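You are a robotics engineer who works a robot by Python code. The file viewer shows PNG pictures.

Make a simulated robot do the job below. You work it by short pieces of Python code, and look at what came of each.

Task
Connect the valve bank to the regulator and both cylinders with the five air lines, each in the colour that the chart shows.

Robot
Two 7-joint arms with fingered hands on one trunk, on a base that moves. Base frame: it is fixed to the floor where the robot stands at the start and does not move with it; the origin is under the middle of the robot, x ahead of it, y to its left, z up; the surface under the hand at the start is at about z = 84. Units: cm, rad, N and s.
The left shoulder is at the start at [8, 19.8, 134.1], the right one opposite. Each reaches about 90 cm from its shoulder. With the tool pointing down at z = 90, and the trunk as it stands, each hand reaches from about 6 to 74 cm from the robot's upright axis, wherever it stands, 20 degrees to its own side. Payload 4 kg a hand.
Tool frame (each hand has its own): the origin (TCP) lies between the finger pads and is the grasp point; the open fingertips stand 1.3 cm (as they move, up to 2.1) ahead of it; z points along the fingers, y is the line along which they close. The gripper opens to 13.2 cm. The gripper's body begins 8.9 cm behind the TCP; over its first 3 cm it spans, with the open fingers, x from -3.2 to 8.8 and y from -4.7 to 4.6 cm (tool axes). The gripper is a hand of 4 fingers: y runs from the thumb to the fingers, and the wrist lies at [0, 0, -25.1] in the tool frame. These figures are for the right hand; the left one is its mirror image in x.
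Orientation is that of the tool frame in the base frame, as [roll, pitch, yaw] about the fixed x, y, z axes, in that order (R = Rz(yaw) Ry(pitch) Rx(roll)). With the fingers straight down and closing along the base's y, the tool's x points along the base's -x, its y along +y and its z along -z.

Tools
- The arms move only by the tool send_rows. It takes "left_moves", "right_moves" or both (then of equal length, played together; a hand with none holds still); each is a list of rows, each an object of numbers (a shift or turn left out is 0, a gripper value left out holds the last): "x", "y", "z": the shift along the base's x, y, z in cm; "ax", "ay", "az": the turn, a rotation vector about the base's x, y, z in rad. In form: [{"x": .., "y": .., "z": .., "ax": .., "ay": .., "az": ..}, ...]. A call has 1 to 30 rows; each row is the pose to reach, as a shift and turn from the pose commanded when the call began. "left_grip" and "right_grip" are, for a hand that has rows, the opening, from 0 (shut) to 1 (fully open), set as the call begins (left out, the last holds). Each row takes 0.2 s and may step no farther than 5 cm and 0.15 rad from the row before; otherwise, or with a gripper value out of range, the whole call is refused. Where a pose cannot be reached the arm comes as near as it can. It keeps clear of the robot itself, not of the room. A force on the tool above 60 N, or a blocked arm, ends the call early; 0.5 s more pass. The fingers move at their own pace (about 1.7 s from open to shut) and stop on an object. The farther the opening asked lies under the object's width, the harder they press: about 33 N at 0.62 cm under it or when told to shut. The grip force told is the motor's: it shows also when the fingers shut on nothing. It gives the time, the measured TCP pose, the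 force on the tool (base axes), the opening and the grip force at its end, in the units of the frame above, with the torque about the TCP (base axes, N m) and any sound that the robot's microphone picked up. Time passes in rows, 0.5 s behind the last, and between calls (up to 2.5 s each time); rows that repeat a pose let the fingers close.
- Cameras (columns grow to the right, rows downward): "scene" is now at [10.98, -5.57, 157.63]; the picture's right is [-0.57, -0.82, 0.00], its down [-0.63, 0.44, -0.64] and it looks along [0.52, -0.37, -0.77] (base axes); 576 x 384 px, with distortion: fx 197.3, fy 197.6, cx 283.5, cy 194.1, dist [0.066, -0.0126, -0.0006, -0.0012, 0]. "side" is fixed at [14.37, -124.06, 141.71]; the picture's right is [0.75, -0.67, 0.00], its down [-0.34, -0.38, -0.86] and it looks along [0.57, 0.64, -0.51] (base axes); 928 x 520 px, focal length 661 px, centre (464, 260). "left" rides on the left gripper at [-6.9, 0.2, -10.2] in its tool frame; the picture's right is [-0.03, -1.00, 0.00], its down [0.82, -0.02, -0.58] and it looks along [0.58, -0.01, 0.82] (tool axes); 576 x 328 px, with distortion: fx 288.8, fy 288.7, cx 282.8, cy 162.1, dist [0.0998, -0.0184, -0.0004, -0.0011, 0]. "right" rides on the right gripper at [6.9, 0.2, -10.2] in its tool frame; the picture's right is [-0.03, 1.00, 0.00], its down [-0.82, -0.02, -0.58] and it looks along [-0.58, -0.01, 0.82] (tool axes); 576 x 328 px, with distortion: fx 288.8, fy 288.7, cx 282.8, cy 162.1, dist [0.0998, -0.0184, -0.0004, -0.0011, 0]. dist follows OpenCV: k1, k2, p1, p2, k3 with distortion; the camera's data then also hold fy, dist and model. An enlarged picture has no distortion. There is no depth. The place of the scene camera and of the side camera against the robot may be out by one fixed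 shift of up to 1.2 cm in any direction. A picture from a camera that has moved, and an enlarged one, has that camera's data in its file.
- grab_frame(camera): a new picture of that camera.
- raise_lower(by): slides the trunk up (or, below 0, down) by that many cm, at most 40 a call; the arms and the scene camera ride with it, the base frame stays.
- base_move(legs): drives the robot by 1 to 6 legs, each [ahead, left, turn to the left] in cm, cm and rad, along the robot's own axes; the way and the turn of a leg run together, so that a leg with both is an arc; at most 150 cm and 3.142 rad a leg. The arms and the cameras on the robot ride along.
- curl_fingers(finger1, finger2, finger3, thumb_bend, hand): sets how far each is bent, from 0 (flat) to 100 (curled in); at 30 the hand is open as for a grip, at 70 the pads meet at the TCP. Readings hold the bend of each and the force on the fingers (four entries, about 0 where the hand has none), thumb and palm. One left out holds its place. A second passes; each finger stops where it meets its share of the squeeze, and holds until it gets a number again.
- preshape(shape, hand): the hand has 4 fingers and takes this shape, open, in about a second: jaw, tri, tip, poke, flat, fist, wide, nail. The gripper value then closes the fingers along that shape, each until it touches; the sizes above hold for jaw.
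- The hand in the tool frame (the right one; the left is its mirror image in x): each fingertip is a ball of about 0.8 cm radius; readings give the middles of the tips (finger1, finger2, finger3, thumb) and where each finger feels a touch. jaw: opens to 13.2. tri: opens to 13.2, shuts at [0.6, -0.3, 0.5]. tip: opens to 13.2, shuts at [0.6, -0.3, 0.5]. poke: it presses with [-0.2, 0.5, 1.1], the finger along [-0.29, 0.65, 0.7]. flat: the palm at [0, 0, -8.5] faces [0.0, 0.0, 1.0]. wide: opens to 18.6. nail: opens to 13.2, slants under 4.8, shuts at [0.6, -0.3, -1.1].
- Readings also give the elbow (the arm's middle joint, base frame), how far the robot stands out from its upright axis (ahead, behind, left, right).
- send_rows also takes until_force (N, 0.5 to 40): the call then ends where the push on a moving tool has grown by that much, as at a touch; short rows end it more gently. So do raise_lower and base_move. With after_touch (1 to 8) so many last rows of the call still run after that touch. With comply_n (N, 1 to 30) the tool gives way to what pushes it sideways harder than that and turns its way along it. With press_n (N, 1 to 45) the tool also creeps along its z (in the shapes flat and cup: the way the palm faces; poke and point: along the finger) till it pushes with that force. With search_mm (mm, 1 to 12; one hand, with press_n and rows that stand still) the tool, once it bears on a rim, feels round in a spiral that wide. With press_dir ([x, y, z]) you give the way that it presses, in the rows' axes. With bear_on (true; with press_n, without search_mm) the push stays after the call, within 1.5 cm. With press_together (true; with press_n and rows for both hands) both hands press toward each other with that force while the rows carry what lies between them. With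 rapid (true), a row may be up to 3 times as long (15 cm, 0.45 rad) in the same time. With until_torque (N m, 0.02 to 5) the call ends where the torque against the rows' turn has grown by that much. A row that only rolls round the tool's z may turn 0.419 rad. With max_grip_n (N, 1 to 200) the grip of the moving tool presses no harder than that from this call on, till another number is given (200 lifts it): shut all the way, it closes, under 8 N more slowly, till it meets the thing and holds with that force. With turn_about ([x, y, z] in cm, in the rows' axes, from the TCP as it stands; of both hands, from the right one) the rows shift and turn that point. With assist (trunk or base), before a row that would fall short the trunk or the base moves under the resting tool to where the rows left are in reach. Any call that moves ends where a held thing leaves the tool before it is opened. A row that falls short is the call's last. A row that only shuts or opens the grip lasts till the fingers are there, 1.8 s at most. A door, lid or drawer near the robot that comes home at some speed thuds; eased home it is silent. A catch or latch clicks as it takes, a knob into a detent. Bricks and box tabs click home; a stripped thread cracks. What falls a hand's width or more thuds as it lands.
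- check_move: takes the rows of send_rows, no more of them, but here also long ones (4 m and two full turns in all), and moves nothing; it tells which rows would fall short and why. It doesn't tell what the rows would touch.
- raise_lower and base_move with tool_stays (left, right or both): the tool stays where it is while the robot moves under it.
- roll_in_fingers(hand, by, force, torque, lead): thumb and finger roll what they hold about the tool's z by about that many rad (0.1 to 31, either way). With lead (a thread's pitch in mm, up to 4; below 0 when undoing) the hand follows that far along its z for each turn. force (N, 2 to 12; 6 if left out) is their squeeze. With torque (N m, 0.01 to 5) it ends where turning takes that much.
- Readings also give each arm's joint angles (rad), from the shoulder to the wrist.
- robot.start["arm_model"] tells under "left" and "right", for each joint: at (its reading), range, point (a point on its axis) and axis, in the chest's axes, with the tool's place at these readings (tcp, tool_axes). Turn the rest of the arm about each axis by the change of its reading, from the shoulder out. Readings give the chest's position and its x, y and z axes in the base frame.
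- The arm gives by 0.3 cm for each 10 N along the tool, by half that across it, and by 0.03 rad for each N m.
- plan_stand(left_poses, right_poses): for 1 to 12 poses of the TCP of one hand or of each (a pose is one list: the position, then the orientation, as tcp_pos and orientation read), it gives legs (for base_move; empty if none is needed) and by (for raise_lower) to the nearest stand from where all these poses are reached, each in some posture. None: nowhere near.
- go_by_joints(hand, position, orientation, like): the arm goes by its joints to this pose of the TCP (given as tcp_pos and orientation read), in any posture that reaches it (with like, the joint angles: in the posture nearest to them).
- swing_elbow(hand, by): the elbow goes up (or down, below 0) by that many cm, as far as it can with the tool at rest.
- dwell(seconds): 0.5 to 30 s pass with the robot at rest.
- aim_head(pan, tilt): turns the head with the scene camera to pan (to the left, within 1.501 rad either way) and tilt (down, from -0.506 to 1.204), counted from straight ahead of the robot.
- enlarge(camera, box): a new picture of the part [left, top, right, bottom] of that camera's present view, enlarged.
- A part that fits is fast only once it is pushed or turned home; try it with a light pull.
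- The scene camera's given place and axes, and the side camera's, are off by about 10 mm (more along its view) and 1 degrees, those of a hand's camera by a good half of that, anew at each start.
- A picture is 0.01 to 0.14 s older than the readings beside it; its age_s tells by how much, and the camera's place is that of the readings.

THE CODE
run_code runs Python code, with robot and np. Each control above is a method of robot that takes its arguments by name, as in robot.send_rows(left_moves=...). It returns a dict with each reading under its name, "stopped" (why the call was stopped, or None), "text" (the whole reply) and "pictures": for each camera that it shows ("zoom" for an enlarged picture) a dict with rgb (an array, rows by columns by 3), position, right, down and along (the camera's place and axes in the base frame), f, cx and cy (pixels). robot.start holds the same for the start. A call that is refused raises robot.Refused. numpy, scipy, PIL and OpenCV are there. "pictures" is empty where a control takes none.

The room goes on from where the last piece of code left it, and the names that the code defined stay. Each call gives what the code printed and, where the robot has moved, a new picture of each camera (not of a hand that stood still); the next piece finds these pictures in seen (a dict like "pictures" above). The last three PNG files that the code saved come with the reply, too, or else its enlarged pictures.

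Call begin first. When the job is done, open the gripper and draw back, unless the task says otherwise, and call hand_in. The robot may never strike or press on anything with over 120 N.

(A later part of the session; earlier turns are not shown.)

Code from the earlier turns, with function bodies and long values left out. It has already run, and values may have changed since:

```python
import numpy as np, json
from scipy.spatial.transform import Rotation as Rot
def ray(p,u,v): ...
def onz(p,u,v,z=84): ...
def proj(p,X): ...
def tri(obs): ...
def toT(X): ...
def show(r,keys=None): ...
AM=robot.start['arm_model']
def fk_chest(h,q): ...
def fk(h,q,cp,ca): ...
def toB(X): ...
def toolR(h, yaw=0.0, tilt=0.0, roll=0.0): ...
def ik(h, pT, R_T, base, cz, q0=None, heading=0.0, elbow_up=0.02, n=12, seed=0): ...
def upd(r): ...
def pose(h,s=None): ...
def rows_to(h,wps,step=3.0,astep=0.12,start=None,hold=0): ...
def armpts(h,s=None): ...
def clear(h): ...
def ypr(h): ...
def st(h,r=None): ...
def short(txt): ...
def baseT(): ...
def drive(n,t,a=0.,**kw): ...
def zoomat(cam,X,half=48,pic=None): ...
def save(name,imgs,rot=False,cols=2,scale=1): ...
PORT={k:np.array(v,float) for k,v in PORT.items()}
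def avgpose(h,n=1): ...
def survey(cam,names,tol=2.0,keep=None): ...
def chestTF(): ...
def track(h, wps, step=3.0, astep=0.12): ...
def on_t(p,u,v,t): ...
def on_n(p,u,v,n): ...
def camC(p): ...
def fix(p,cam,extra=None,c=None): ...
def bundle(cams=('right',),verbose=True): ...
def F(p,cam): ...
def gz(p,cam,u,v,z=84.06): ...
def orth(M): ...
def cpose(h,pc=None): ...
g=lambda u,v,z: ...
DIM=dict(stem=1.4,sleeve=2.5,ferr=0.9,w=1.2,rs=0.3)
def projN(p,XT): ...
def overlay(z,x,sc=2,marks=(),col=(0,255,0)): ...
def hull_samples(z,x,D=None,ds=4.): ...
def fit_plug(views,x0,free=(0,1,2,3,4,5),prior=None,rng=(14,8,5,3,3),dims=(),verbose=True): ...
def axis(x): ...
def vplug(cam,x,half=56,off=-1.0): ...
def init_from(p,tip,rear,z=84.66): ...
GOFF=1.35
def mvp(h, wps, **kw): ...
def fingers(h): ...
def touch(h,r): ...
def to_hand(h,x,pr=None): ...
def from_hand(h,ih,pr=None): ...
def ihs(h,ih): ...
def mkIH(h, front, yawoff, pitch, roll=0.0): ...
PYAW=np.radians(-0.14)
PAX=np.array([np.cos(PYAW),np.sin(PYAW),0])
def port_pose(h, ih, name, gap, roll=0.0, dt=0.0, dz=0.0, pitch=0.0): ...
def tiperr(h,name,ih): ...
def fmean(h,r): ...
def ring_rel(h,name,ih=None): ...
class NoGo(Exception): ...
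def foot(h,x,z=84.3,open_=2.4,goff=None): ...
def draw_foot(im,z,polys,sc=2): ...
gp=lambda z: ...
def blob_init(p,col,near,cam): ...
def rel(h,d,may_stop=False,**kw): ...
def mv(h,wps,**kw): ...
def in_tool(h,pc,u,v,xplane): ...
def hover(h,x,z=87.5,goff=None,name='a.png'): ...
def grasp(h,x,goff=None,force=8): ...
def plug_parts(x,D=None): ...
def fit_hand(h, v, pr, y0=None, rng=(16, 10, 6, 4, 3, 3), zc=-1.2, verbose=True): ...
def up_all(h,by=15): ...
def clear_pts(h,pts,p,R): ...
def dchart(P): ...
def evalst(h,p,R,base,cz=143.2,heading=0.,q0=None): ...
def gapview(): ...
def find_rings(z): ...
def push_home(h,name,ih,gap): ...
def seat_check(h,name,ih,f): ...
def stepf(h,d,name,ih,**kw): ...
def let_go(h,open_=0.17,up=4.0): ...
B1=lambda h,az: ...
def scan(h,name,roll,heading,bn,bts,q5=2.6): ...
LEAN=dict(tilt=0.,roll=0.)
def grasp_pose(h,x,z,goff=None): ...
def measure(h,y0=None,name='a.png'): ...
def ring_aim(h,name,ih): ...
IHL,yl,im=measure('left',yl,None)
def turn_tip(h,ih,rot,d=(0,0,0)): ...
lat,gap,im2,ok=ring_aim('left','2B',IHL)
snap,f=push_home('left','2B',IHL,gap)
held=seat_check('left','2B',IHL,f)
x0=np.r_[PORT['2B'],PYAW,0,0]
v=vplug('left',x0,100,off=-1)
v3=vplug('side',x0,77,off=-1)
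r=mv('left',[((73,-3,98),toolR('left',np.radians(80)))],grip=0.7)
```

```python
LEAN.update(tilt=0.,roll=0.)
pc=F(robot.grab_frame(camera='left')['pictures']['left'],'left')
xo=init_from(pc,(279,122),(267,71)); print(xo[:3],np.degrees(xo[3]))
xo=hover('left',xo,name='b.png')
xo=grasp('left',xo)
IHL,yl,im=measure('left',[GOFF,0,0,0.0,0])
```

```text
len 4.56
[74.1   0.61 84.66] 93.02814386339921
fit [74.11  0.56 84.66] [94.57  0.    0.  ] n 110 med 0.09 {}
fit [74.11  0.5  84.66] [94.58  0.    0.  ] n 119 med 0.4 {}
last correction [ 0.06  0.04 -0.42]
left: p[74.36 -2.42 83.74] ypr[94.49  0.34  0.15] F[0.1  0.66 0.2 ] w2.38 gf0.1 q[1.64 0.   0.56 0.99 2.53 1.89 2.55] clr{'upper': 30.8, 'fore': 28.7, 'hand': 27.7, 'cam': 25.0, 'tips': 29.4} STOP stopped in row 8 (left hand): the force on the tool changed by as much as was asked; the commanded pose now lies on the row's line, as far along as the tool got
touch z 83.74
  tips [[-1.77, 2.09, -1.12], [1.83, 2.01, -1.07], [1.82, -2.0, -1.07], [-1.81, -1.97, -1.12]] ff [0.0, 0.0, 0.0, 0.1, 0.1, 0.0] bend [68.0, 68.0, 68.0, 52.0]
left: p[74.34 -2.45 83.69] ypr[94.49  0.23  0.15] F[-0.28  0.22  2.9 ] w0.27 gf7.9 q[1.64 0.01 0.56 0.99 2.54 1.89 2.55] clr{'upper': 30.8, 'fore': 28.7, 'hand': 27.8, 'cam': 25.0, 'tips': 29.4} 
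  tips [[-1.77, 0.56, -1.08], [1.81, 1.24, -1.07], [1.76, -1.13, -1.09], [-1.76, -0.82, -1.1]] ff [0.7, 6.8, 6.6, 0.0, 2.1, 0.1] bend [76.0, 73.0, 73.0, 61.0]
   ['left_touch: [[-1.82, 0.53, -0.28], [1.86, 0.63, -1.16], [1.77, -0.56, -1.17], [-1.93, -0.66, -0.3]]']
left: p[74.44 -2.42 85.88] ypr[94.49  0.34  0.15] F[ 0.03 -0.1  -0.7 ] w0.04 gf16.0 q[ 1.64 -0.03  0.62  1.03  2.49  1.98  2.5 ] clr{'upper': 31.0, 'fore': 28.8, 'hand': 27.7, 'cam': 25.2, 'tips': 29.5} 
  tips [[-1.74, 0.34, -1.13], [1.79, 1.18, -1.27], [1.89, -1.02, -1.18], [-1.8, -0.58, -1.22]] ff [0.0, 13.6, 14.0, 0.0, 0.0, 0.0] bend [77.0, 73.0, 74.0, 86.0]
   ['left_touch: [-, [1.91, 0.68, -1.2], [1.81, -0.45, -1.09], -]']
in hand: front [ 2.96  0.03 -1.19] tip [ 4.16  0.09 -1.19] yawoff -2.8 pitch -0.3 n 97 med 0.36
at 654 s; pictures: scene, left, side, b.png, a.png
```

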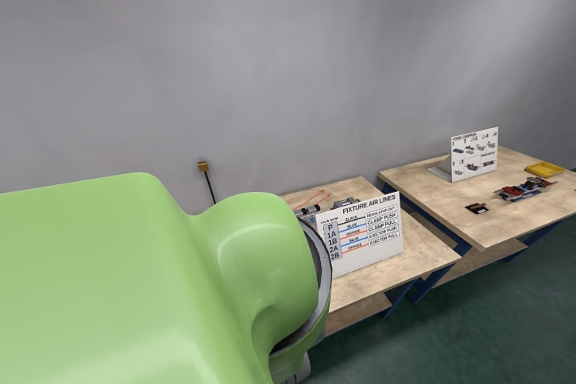

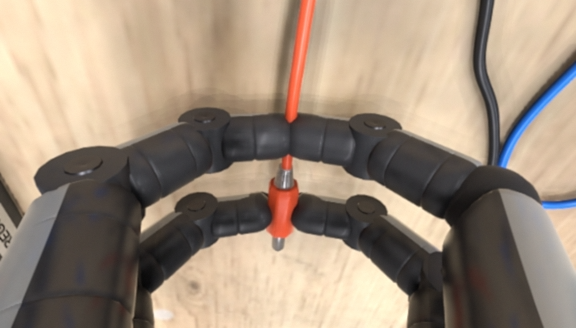

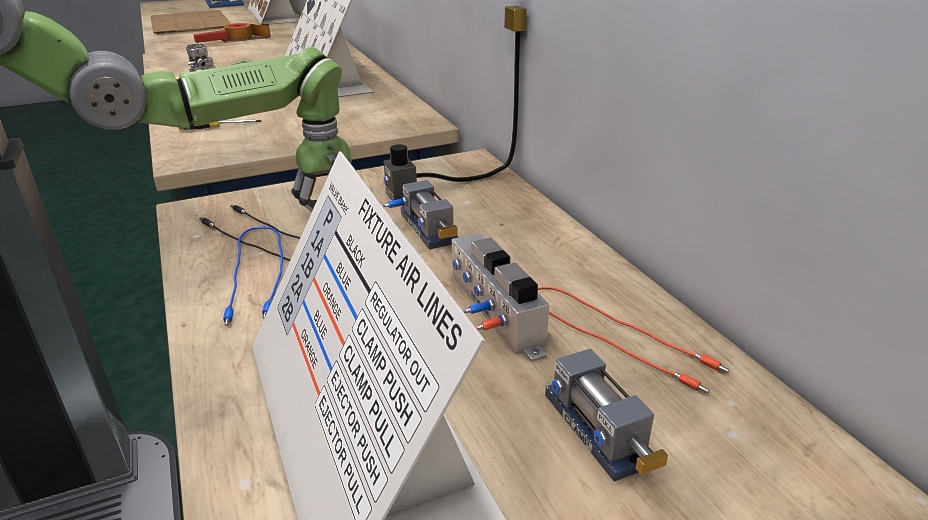

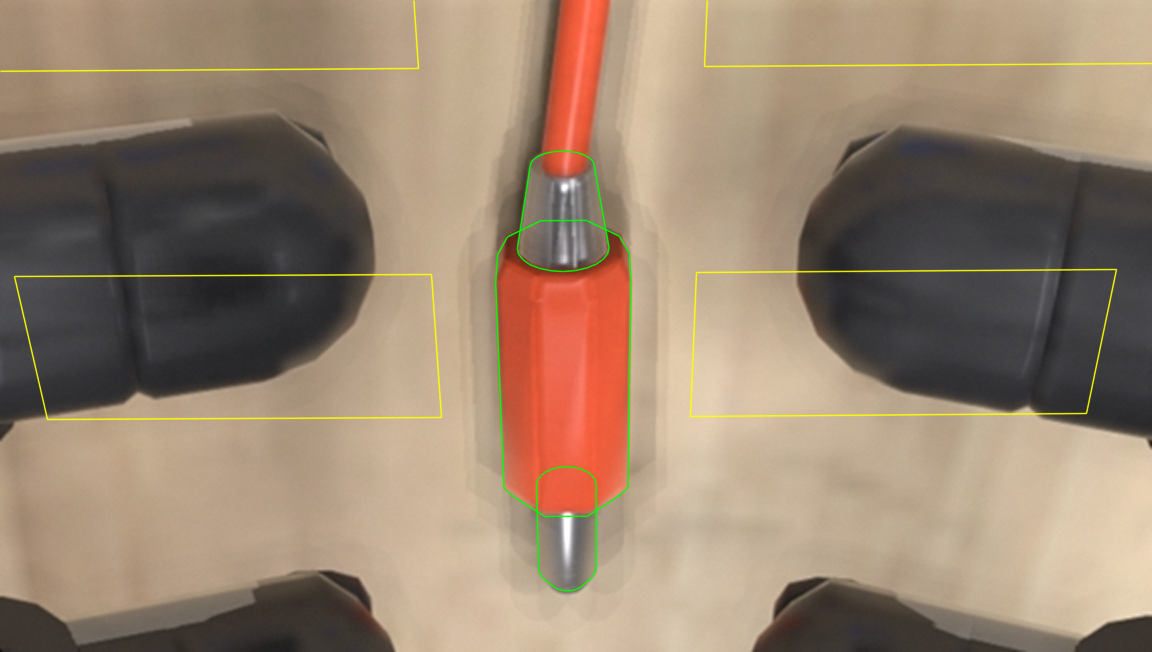

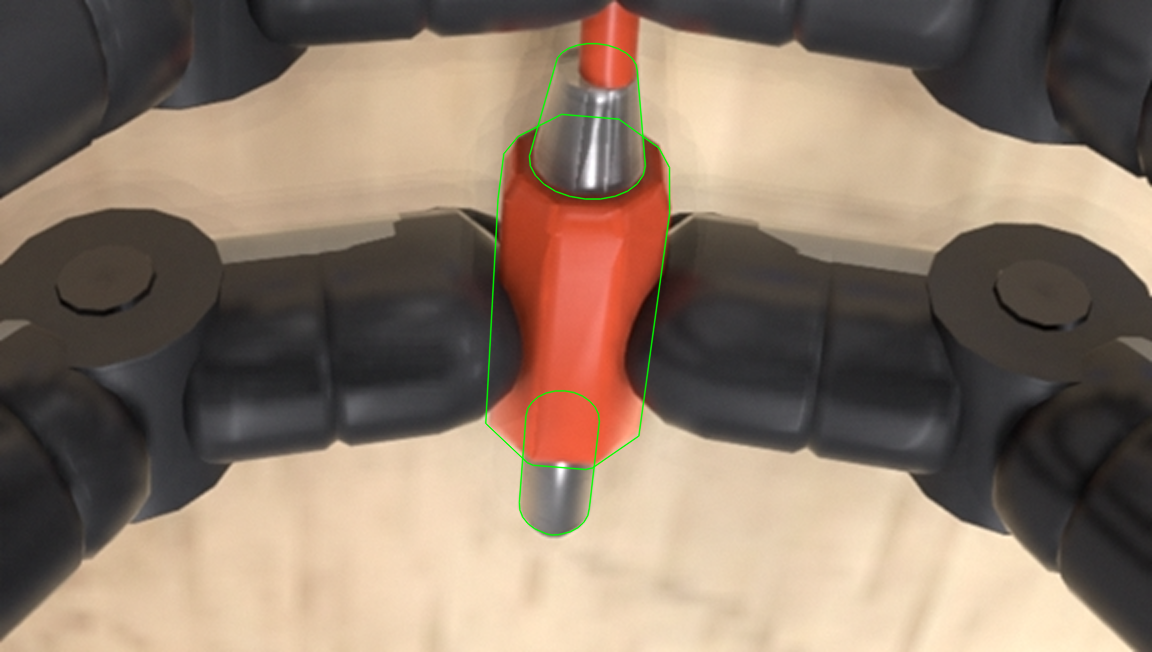

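```python
def approach(h,name,y,roll=0.,pitch=0.,minclr=1.2,name_png='a.png'):
    upd(robot.dwell(seconds=0.5)); ih,y,im=measure(h,y,None)
    pp,RR=port_pose(h,ih,name,1.1,roll=roll,pitch=pitch)
    if pose(h)[0][2]>pp[2]+2.5:
        mvp(h,[(pp+[0,0,2.0],RR)],step=0.8,until_force=3,minclr=minclr,quiet=True)
        if clear(h)['fore']<5: upd(robot.swing_elbow(hand=h,by=4))
    mvp(h,[(pp,RR)],step=0.5,until_force=3,minclr=minclr,hold=2)
    if clear(h)['fore']<2.2: upd(robot.swing_elbow(hand=h,by=4)); st(h)
    upd(robot.dwell(seconds=0.5)); ih,y,im=measure(h,y,None)
    lat,gap,im2,ok=ring_aim(h,name,ih)
    if ok and np.linalg.norm(lat)<0.6:
        rel(h,-lat+PAX*0.1,hold=2,quiet=True); lat,gap,im2,ok=ring_aim(h,name,ih)
    save(name_png,[im,im2],cols=1); return ih,y,lat,gap,ok
def finish(h,name,ih,lat,gap,open_=0.16):
    assert np.linalg.norm(lat)<0.25
    rel(h,-0.6*lat,hold=1,quiet=True)
    snap,f=push_home(h,name,ih,gap); print('SNAP',snap)
    if not snap: raise NoGo('no snap')
    held=seat_check(h,name,ih,f); print('HELD',held)
    if not held: raise NoGo('not held')
    let_go(h,open_)
    x0=np.r_[PORT[name],PYAW,0,0]; save('a.png',[overlay(vplug(h,x0,100,off=-1),x0),overlay(vplug('side',x0,77,off=-1),x0,sc=1)],cols=2,scale=0.8)
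r=mv('left',[((73,-6,93),toolR('left',np.radians(85))),((73,-15,93),toolR('left',np.radians(45))),((79.5,-17,91.5),toolR('left',0))],step=1.2,until_force=5)
IHL,yl,lat,gap,ok=approach('left','EPULL',yl)
```

```text
left: p[ 79.23 -17.06  91.56] ypr[ 0.18 -0.06 -0.44] F[ 0.15 -0.79  0.4 ] w0.03 gf16.7 q[1.34 0.16 0.73 0.76 2.47 2.03 1.13] clr{'upper': 24.1, 'fore': 17.4, 'hand': 15.3, 'cam': 16.6, 'tips': 17.3} 
in hand: front [ 2.97  0.01 -1.18] tip [ 4.17  0.07 -1.17] yawoff -2.8 pitch -0.8 n 97 med 0.42
left: p[ 81.27 -17.26  86.85] ypr[2.42 0.52 0.09] F[-0.26 -0.82 -0.2 ] w0.03 gf15.9 q[1.34 0.32 0.51 0.67 2.57 1.81 1.28] clr{'upper': 23.0, 'fore': 16.7, 'hand': 16.0, 'cam': 17.6, 'tips': 16.3} 
in hand: front [ 2.97  0.01 -1.19] tip [ 4.17  0.07 -1.18] yawoff -2.8 pitch -0.5 n 96 med 0.46
ring gap 1.16 lateral [-0.   -0.08 -0.05] by pose only [-1.11 -0.02  0.03] plug dir [-0.32  0.09]
ring gap 1.08 lateral [-0.   -0.03 -0.03] by pose only [-1.08  0.03 -0.02] plug dir [-0.36  0.07]
at 671 s; pictures: scene, left, side, a.png
```

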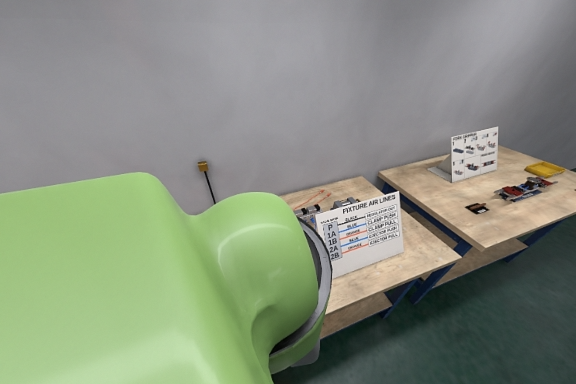

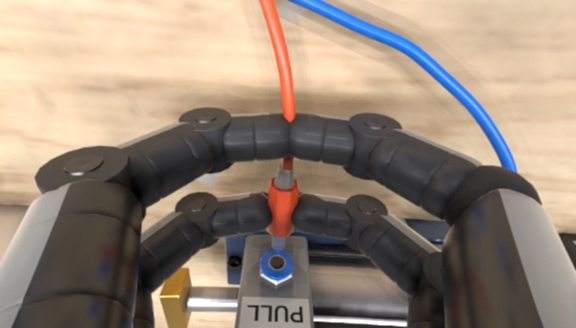

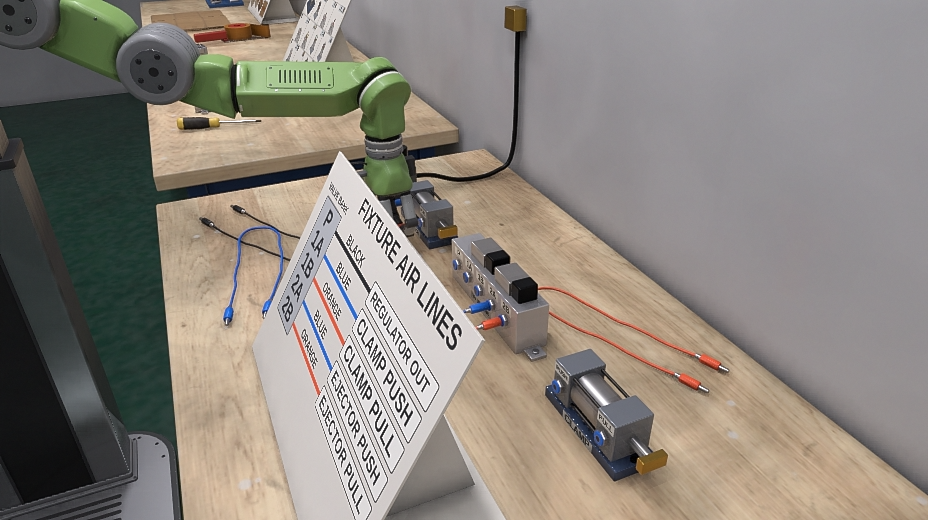

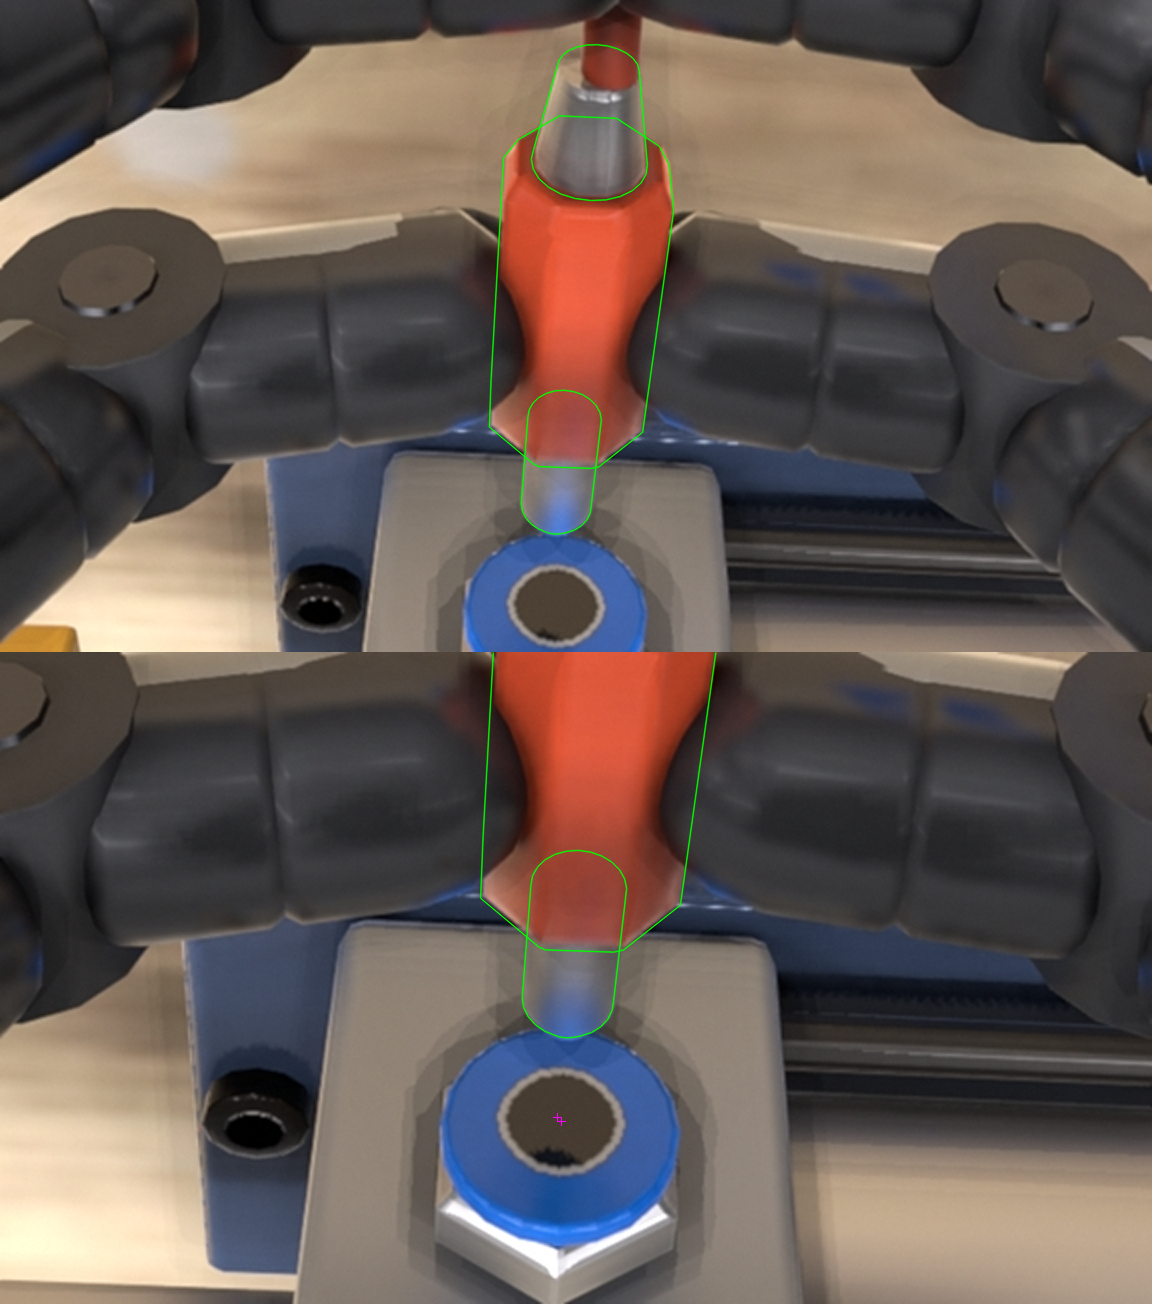

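```python
finish('left','EPULL',IHL,lat,gap)
r=mv('left',[((80,-17,96),toolR('left',0)),((68,-17,103),None)],step=2,grip=0.8)
```

```text
left: p[ 82.75 -17.19  86.86] ypr[2.42 0.63 0.03] F[-1.36 -0.65  0.6 ] w0.01 gf25.2 q[1.35 0.41 0.46 0.62 2.59 1.77 1.29] clr{'upper': 22.4, 'fore': 17.1, 'hand': 16.8, 'cam': 18.4, 'tips': 17.0} STOP stopped in row 16 (left hand): the force on the tool changed by as much as was asked; the commanded pose now lies on the row's line, as far along as the tool got
[0 0 0] -> [0.22 0.13 0.04] F [-1.52 -0.86  0.1 ] clr 17.1
[ 0.15 -0.02  0.  ] -> [0.24 0.12 0.01] F [-3.51 -0.76  0.45] clr 17.1
[ 0.15 -0.02  0.01] -> [ 0.54  0.08 -0.03] F [-3.32 -1.12  0.88] clr 17.2
[ 0.15 -0.03  0.03] -> [ 0.59  0.06 -0.01] F [-4.05  0.04  0.51] clr 17.2
[0.15 0.   0.02] -> [0.58 0.03 0.21] F [-7.01 -0.43  0.15] clr 17.1
[ 0.15 -0.01  0.  ] -> [0.62 0.03 0.2 ] F [-8.07 -0.22  0.64] clr 17.1
[ 0.15 -0.01  0.02] -> [0.7  0.12 0.01] F [-10.14   0.42   0.93] clr 17.2
[0.15 0.01 0.03] -> [ 0.72  0.11 -0.01] F [-11.32   0.44   1.77] clr 17.2
[0.15 0.01 0.05] -> [ 0.85 -0.01  0.09] F [-13.69   0.3    0.93] clr 17.2
  SOUND ['heard: snap']
[0.15 0.01 0.03] -> [ 1.38 -0.03  0.17] F [-9.67 -0.16  0.31] clr 17.2
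SNAP True
[ 0.1 -0.   0. ] -> [ 1.4  -0.04  0.17] F [-10.89   0.09   0.84] clr 17.2
[-0.2   0.    0.03] -> [ 1.39 -0.02  0.19] F [-8.8  -0.57 -0.12] clr 17.3
[-0.2  -0.01 -0.  ] -> [ 1.38 -0.03  0.22] F [-5.62  0.04 -0.19] clr 17.3
[-0.2   0.   -0.01] -> [ 1.23 -0.04  0.25] F [-0.99  1.07 -1.28] clr 17.2
[-0.1   0.03 -0.04] -> [ 1.21 -0.04  0.26] F [ 1.59  1.02 -1.88] clr 17.3
[-0.1   0.03 -0.06] -> [ 1.2  -0.04  0.26] F [ 3.56  0.24 -1.21] clr 17.4
[ 0.14 -0.    0.  ] -> [ 1.21 -0.02  0.24] F [ 2.19 -0.69 -1.04] clr 17.3
HELD True
  tips [[-1.7, 1.92, -1.11], [1.8, 1.9, -0.97], [1.85, -1.86, -1.08], [-1.89, -1.94, -1.18]] ff [0.1, 0.0, 0.0, 0.0, 0.0, 0.1] bend [69.0, 69.0, 69.0, 54.0]
left: p[ 83.12 -17.07  90.88] ypr[ 2.47  0.57 -0.02] F[ 0.47 -0.16 -0.3 ] w2.24 gf0.0 q[1.35 0.37 0.56 0.66 2.52 1.92 1.22] clr{'upper': 22.7, 'fore': 17.9, 'hand': 17.1, 'cam': 17.7, 'tips': 18.4} 
left: p[ 67.82 -17.1  103.11] ypr[0.24 0.34 0.38] F[ 0.25 -0.44 -0.1 ] w10.54 gf0.1 q[ 1.26 -0.45  1.36  1.07  2.07  2.6   0.83] clr{'upper': 31.2, 'fore': 21.9, 'hand': 12.8, 'cam': 18.2, 'tips': 14.7}
at 696 s; pictures: scene, left, side, a.png
```

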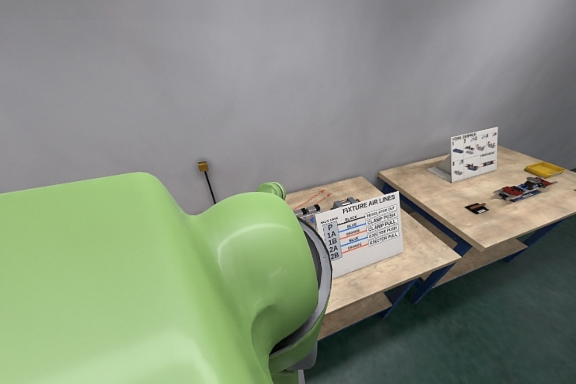

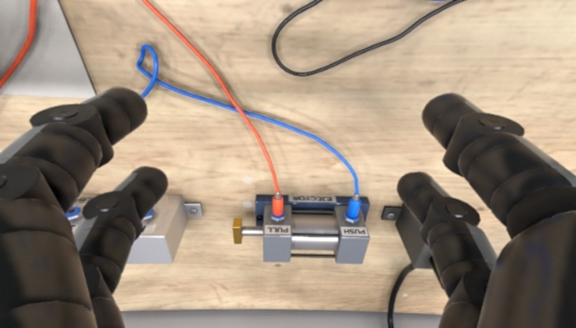

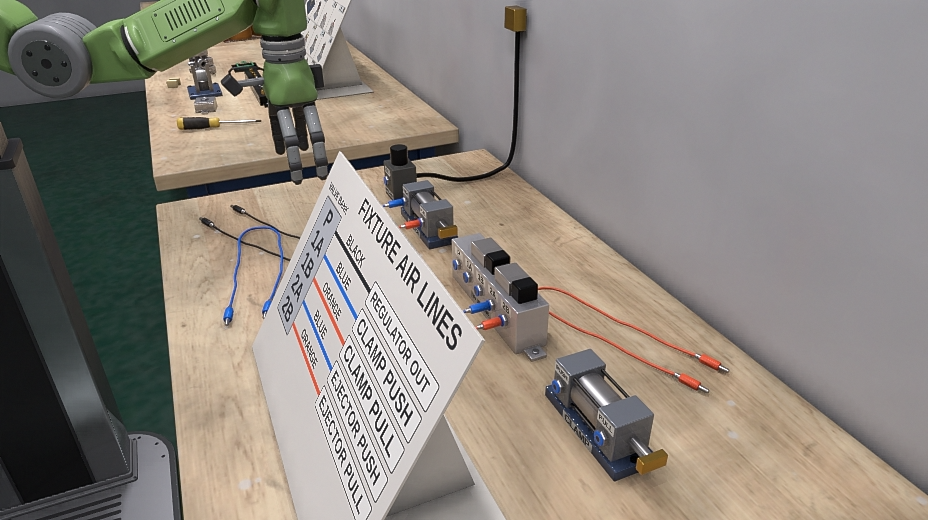

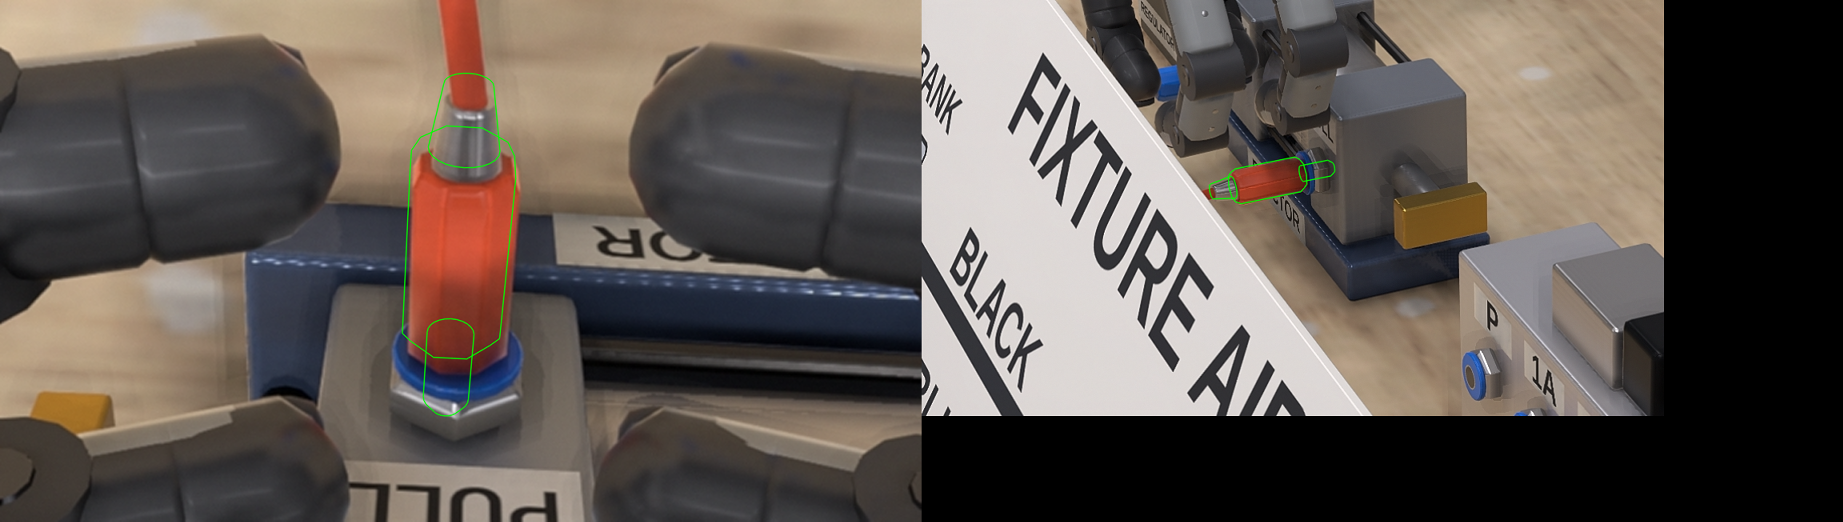

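```python
print(baseT()); st('left'); st('right')
p=robot.grab_frame(camera='side')
print(p.keys())
```

```text
[12.24  2.62 -1.57]
left: p[ 67.82 -17.1  103.11] ypr[0.24 0.34 0.38] F[ 0.25 -0.44 -0.1 ] w10.54 gf0.1 q[ 1.26 -0.45  1.36  1.07  2.07  2.6   0.83] clr{'upper': 31.2, 'fore': 21.9, 'hand': 12.8, 'cam': 18.2, 'tips': 14.7} 
right: p[  4.16 -45.4   95.84] ypr[-90.44  -0.11  -0.09] F[-0.13 -0.25  0.7 ] w2.33 gf0.0 q[-0.29 -0.17  0.95  1.08  2.27  2.35  0.99] clr{'upper': 61.4, 'fore': 58.7, 'hand': 49.4, 'cam': 53.2, 'tips': 48.9} 
dict_keys(['stopped', 'text', 'taken', 'pictures'])
at 696 s; pictures: none, as the robot has not moved
```

```python
from PIL import Image
ps=robot.grab_frame(camera='side')['pictures']['side']
Image.fromarray(ps['rgb']).resize((1856,1040),Image.LANCZOS).save('a.png')
pl=robot.grab_frame(camera='left')['pictures']['left']
Image.fromarray(pl['rgb']).resize((1152,656),Image.LANCZOS).save('b.png')
```

```text
at 696 s; pictures: a.png, b.png
```

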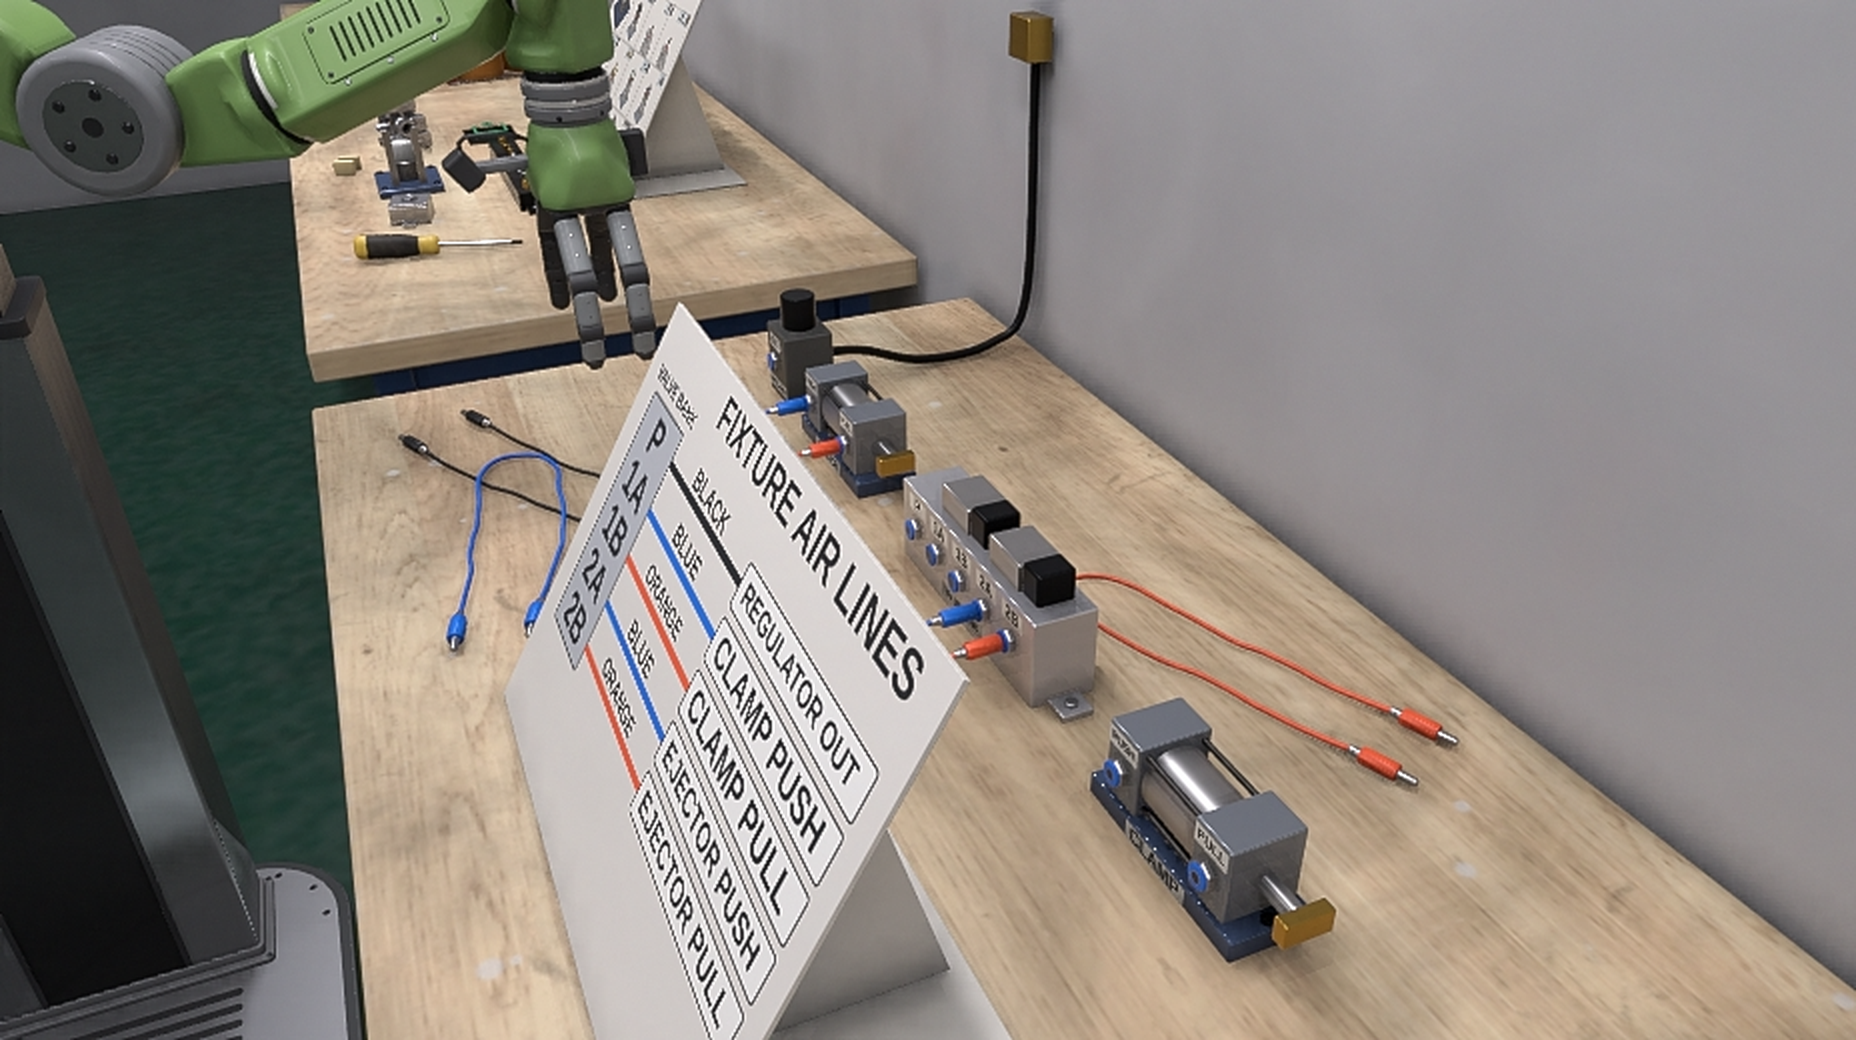

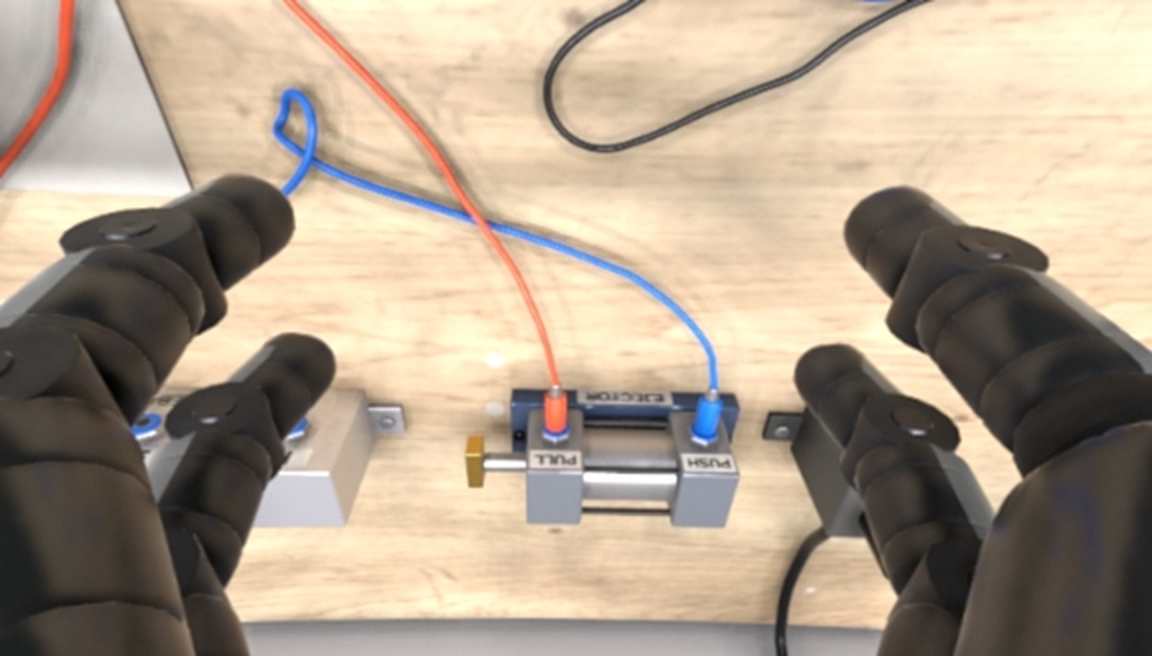

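```python
x0=np.array([105.45,-67.15,84.66,np.radians(-69),0,0])
print(armpts('left'))
print(np.array(AM['left']['range']))
for roll in (0,0.03,0.06,0.1):
  for tilt in (0,0.05):
    LEAN.update(tilt=tilt,roll=roll)
    p,R=grasp_pose('left',x0,84.0)
    for bt in (-56.7,):
        for cz in (120,123,126,129,132,135):
            e,q,c=evalst('left',p,R,(20.8,bt),cz=cz,heading=-np.pi/2,q0=[1.4,0.,1.5,0.2,1.6,2.0,0.5])
            print(roll,tilt,bt,cz,'e',e,np.round(q,2),c['upper'],c['fore'])
LEAN.update(tilt=0,roll=0)
```

```text
[[ 31.96  -5.25 152.18]
 [ 31.94  -5.25 142.18]
 [ 25.02  -3.02 127.05]
 [ 39.73  -7.81 119.58]
 [ 49.62 -11.03 120.11]
 [ 67.74 -16.92 128.29]
 [ 67.78 -16.88 121.29]]
[[-1.87  1.87]
 [-1.15  2.16]
 [-0.45  1.66]
 [ 0.03  2.57]
 [-2.86  2.86]
 [-2.86  2.86]
 [-3.    3.  ]]
0 0 -56.7 120 e 0.01 [ 1.58  1.47 -0.21  0.19  2.6   1.74 -0.17] -1.6 10.3
0 0 -56.7 123 e 0.33 [ 1.58  1.36 -0.21  0.33  2.59  1.76 -0.18] -1.8 9.8
0 0 -56.7 126 e 0.88 [ 1.58  1.31 -0.21  0.33  2.63  1.69 -0.15] -0.5 9.3
0 0 -56.7 129 e 1.54 [ 1.58  1.27 -0.21  0.33  2.66  1.61 -0.12] 0.7 8.8
0 0 -56.7 132 e 2.3 [ 1.58  1.22 -0.21  0.33  2.69  1.53 -0.09] 1.8 8.4
0 0 -56.7 135 e 3.18 [ 1.58  1.18 -0.21  0.33  2.72  1.46 -0.06] 2.8 8.1
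0 0.05 -56.7 120 e 0.0 [ 1.59  1.3   0.1   0.05  2.66  1.73 -0.19] -2.8 9.8
0 0.05 -56.7 123 e 0.04 [ 1.59  1.36 -0.21  0.31  2.65  1.73 -0.19] -1.6 9.7
0 0.05 -56.7 126 e 0.6 [ 1.59  1.31 -0.21  0.33  2.68  1.67 -0.17] -0.6 9.2
0 0.05 -56.7 129 e 1.26 [ 1.59  1.26 -0.21  0.33  2.71  1.59 -0.14] 0.6 8.7
0 0.05 -56.7 132 e 2.03 [ 1.59  1.22 -0.21  0.33  2.75  1.52 -0.11] 1.7 8.3
0 0.05 -56.7 135 e 2.91 [ 1.59  1.17 -0.21  0.33  2.78  1.44 -0.08] 2.7 8.0
0.03 0 -56.7 120 e 0.0 [ 1.57  1.21  0.22  0.05  2.59  1.75 -0.17] -3.8 9.5
0.03 0 -56.7 123 e 0.0 [ 1.57  1.43 -0.21  0.16  2.65  1.62 -0.11] 0.2 10.0
0.03 0 -56.7 126 e 0.38 [ 1.57  1.31 -0.21  0.33  2.63  1.66 -0.13] -0.5 9.2
0.03 0 -56.7 129 e 1.04 [ 1.57  1.26 -0.21  0.33  2.66  1.59 -0.1 ] 0.7 8.7
0.03 0 -56.7 132 e 1.81 [ 1.57  1.22 -0.21  0.33  2.69  1.51 -0.07] 1.7 8.3
0.03 0 -56.7 135 e 2.7 [ 1.57  1.17 -0.21  0.33  2.72  1.43 -0.04] 2.7 8.0
0.03 0.05 -56.7 120 e 0.0 [ 1.59  1.13  0.32  0.05  2.63  1.76 -0.2 ] -4.6 9.0
0.03 0.05 -56.7 123 e 0.0 [ 1.59  1.22  0.14  0.05  2.69  1.64 -0.15] -1.6 9.3
0.03 0.05 -56.7 126 e 0.09 [ 1.59  1.31 -0.21  0.32  2.69  1.64 -0.15] -0.5 9.2
0.03 0.05 -56.7 129 e 0.76 [ 1.59  1.26 -0.21  0.33  2.72  1.57 -0.12] 0.6 8.7
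0.03 0.05 -56.7 132 e 1.54 [ 1.59  1.21 -0.21  0.33  2.75  1.49 -0.09] 1.6 8.2
0.03 0.05 -56.7 135 e 2.43 [ 1.59  1.17 -0.21  0.33  2.78  1.41 -0.07] 2.5 7.9
0.06 0 -56.7 120 e 0.0 [ 1.57  1.09  0.38  0.05  2.57  1.77 -0.18] -5.1 8.8
0.06 0 -56.7 123 e 0.0 [ 1.57  1.15  0.24  0.05  2.62  1.66 -0.13] -2.5 8.9
0.06 0 -56.7 126 e 0.01 [ 1.57  1.37 -0.21  0.19  2.67  1.54 -0.08] 1.1 9.6
0.06 0 -56.7 129 e 0.55 [ 1.57  1.26 -0.21  0.33  2.66  1.56 -0.08] 0.6 8.7
0.06 0 -56.7 132 e 1.33 [ 1.57  1.21 -0.21  0.33  2.69  1.48 -0.05] 1.6 8.2
0.06 0 -56.7 135 e 2.22 [ 1.57  1.17 -0.21  0.33  2.72  1.4  -0.02] 2.6 7.9
0.06 0.05 -56.7 120 e 0.0 [ 1.59  1.04  0.45  0.05  2.62  1.76 -0.2 ] -5.5 8.3
0.06 0.05 -56.7 123 e 0.0 [ 1.59  1.07  0.33  0.05  2.66  1.66 -0.16] -3.3 8.4
0.06 0.05 -56.7 126 e 0.0 [ 1.59  1.21  0.1   0.05  2.72  1.53 -0.1 ] 0.1 9.1
0.06 0.05 -56.7 129 e 0.27 [ 1.59  1.26 -0.21  0.32  2.72  1.54 -0.11] 0.5 8.6
0.06 0.05 -56.7 132 e 1.06 [ 1.59  1.21 -0.21  0.33  2.75  1.46 -0.08] 1.5 8.1
0.06 0.05 -56.7 135 e 1.96 [ 1.59  1.17 -0.21  0.33  2.77  1.38 -0.05] 2.4 7.8
0.1 0 -56.7 120 e 0.0 [ 1.56  0.98  0.52  0.05  2.56  1.76 -0.17] -5.3 7.9
0.1 0 -56.7 123 e 0.0 [ 1.56  1.    0.43  0.05  2.6   1.67 -0.12] -4.1 7.9
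0.1 0 -56.7 126 e 0.0 [ 1.56  1.07  0.27  0.05  2.64  1.56 -0.07] -1.3 8.3
0.1 0 -56.7 129 e 0.01 [ 1.56  1.32 -0.21  0.2   2.69  1.44 -0.02] 2.1 9.1
0.1 0 -56.7 132 e 0.69 [ 1.56  1.21 -0.21  0.33  2.69  1.45 -0.03] 1.5 8.1
0.1 0 -56.7 135 e 1.6 [ 1.56  1.17 -0.21  0.33  2.71  1.37  0.  ] 2.4 7.8
0.1 0.05 -56.7 120 e 0.0 [ 1.58  0.93  0.58  0.05  2.61  1.75 -0.19] -5.2 7.5
0.1 0.05 -56.7 123 e 0.0 [ 1.58  0.95  0.49  0.05  2.65  1.66 -0.15] -4.6 7.5
0.1 0.05 -56.7 126 e 0.0 [ 1.58  1.01  0.36  0.05  2.69  1.56 -0.11] -2.1 7.7
0.1 0.05 -56.7 129 e 0.0 [ 1.58  1.17  0.07  0.05  2.75  1.41 -0.05] 1.6 8.8
0.1 0.05 -56.7 132 e 0.41 [ 1.58  1.21 -0.21  0.33  2.74  1.43 -0.06] 1.4 8.0
0.1 0.05 -56.7 135 e 1.33 [ 1.58  1.16 -0.21  0.33  2.77  1.35 -0.03] 2.3 7.6
at 696 s; pictures: none, as the robot has not moved
```

```python
for roll in (0.12,0.16,0.2,0.25):
  for tilt in (0,):
    LEAN.update(tilt=tilt,roll=roll)
    p,R=grasp_pose('left',x0,84.0)
    for bt in (-57.5,):
        for cz in (129,131,133,135,137,139,141):
            e,q,c=evalst('left',p,R,(20.8,bt),cz=cz,heading=-np.pi/2,q0=[1.4,0.,1.5,0.2,1.6,2.0,0.5])
            if e<0.5: print(roll,tilt,bt,cz,'e',e,np.round(q,2),c['upper'],c['fore'])
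LEAN.update(tilt=0,roll=0)
print(AM['left']['point'],AM['left']['axis'],AM['left']['at'])
```

```text
0.12 0 -57.5 129 e 0.0 [ 1.57  1.15  0.11  0.05  2.69  1.42 -0.02] 1.3 8.7
0.12 0 -57.5 131 e 0.09 [ 1.57  1.23 -0.21  0.32  2.68  1.45 -0.04] 1.2 8.3
0.16 0 -57.5 129 e 0.0 [ 1.57  0.96  0.35  0.05  2.66  1.44 -0.03] -0.8 7.2
0.16 0 -57.5 131 e 0.0 [1.57 1.07 0.17 0.05 2.7  1.35 0.01] 1.5 8.0
0.16 0 -57.5 133 e 0.04 [ 1.57  1.2  -0.21  0.31  2.7   1.35  0.01] 1.8 7.9
0.2 0 -57.5 129 e 0.0 [ 1.56  0.85  0.49  0.05  2.65  1.43 -0.01] -2.0 6.1
0.2 0 -57.5 131 e 0.0 [1.56 0.91 0.37 0.05 2.68 1.36 0.02] -0.2 6.6
0.2 0 -57.5 133 e 0.0 [1.56 1.02 0.18 0.05 2.71 1.26 0.06] 2.0 7.6
0.2 0 -57.5 135 e 0.07 [ 1.56  1.16 -0.21  0.32  2.7   1.27  0.06] 2.1 7.4
0.25 0 -57.5 129 e 0.0 [1.55 0.74 0.62 0.05 2.64 1.4  0.01] -3.2 4.8
0.25 0 -57.5 131 e 0.0 [1.55 0.78 0.53 0.05 2.66 1.34 0.04] -1.6 5.2
0.25 0 -57.5 133 e 0.0 [1.55 0.84 0.4  0.05 2.68 1.26 0.07] 0.1 5.8
0.25 0 -57.5 135 e 0.0 [1.55 0.96 0.21 0.05 2.71 1.17 0.11] 2.3 6.9
0.25 0 -57.5 137 e 0.06 [ 1.55  1.12 -0.21  0.31  2.71  1.16  0.12] 2.4 6.9
[[7.76, 19.9, 10.01], [7.77, 19.89, 0.01], [9.05, 19.21, -16.72], [23.7, 11.46, -21.23], [32.82, 6.64, -19.82], [49.0, -1.92, -10.06], [49.02, -1.92, -17.06]] [[-0.0017, 0.001, 1.0], [-0.4675, -0.884, 0.0001], [-0.4675, -0.884, 0.0001], [-0.4675, -0.884, 0.0001], [-0.7801, 0.4125, -0.4704], [-0.6214, 0.605, 0.4978], [-0.0025, 0.0013, 1.0]] [-0.48642, 0.08412, 1.00793, 0.96639, 1.85668, 2.84942, -2.36911]
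at 696 s; pictures: none, as the robot has not moved
```

```python
h='left'
mv(h,[([70,-12,114],toolR(h,0))],grip=0.19,hold=4)
drive(20.3,-8,-np.pi/2)
st(h)
mv(h,[([90,-27,110],toolR(h,np.radians(-45)))])
pl=robot.grab_frame(camera='left')['pictures']['left']
save('a.png',[pl],scale=2)
```

```text
NOT MOVED: left hand would fall short: row 4, 5, 6, 7, 8, 9 (row 4: joint 3, 6 at its end (1 is at the shoulder); short by 1.3 cm and 0.0 rad; no clear posture reaches the last pose from here; it does with the base -7.1 cm ahead and -7.1 to the left; it does with the tool turned by [0.122, -0.227, 0.0] rad about the base axes; with assist the robot looks for a place from which the rows are in reach)
Traceback (most recent call last):
  File "code100", line 2, in <module>
    mv(h,[([70,-12,114],toolR(h,0))],grip=0.19,hold=4)
    ~~^^^^^^^^^^^^^^^^^^^^^^^^^^^^^^^^^^^^^^^^^^^^^^^^
  File "code54", line 9, in mv
    if r is None or r['stopped']: raise NoGo(r and r['stopped'])
                                  ^^^^^^^^^^^^^^^^^^^^^^^^^^^^^^
NoGo: None
at 696 s; pictures: scene, side
```

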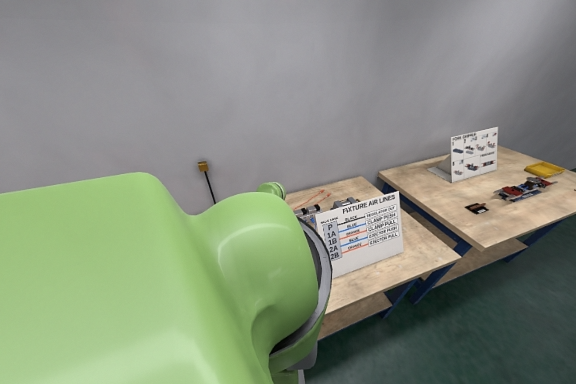

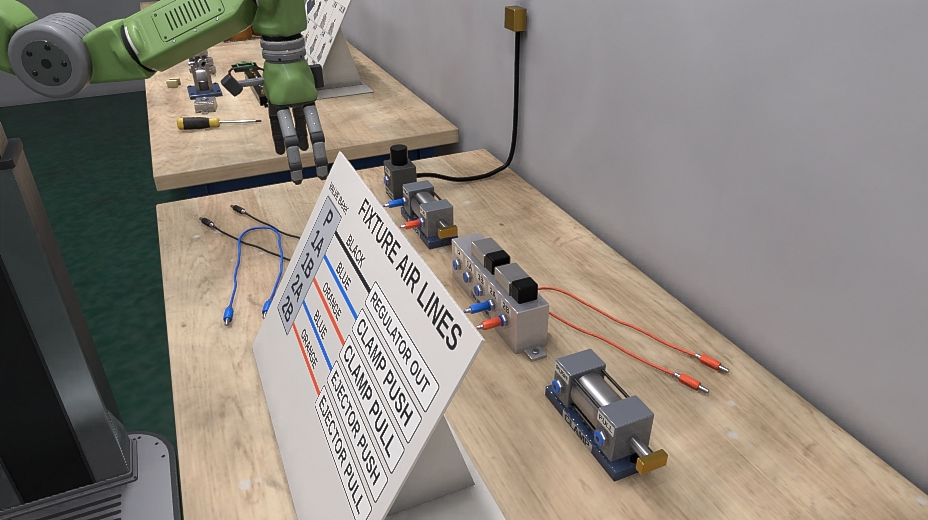

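```python
mv(h,[([80,-10,106],toolR(h,0))],grip=0.19,hold=4)
drive(20.3,-8,-np.pi/2)
st(h)
mv(h,[([92,-27,106],toolR(h,np.radians(-45)))])
pl=robot.grab_frame(camera='left')['pictures']['left']
save('a.png',[pl],scale=2)
```

```text
left: p[ 80.04 -10.1  105.96] ypr[ 0.24 -0.06 -0.09] F[ 1.48 -0.36  0.4 ] w2.38 gf0.1 q[1.48 0.09 1.16 0.69 2.15 2.5  0.68] clr{'upper': 27.8, 'fore': 27.2, 'hand': 22.1, 'cam': 23.6, 'tips': 23.7} 
base [20.43 -8.17 -1.57] None
left: p[ 88.32 -20.52 105.84] ypr[-0.16 -0.46 -0.15] F[ 0.67  0.22 -0.3 ] w2.42 gf0.1 q[1.48 0.09 1.16 0.68 2.16 2.51 0.67] clr{'upper': 15.8, 'fore': 17.5, 'hand': 18.6, 'cam': 17.1, 'tips': 20.2} 
left: p[ 91.73 -26.95 106.25] ypr[-45.14  -0.23  -0.15] F[ 0.54 -0.04  0.2 ] w2.42 gf0.0 q[1.36 0.33 1.04 0.48 2.27 2.34 0.12] clr{'upper': 14.0, 'fore': 16.1, 'hand': 18.5, 'cam': 20.1, 'tips': 20.0}
at 702 s; pictures: scene, right, left, side, a.png
```

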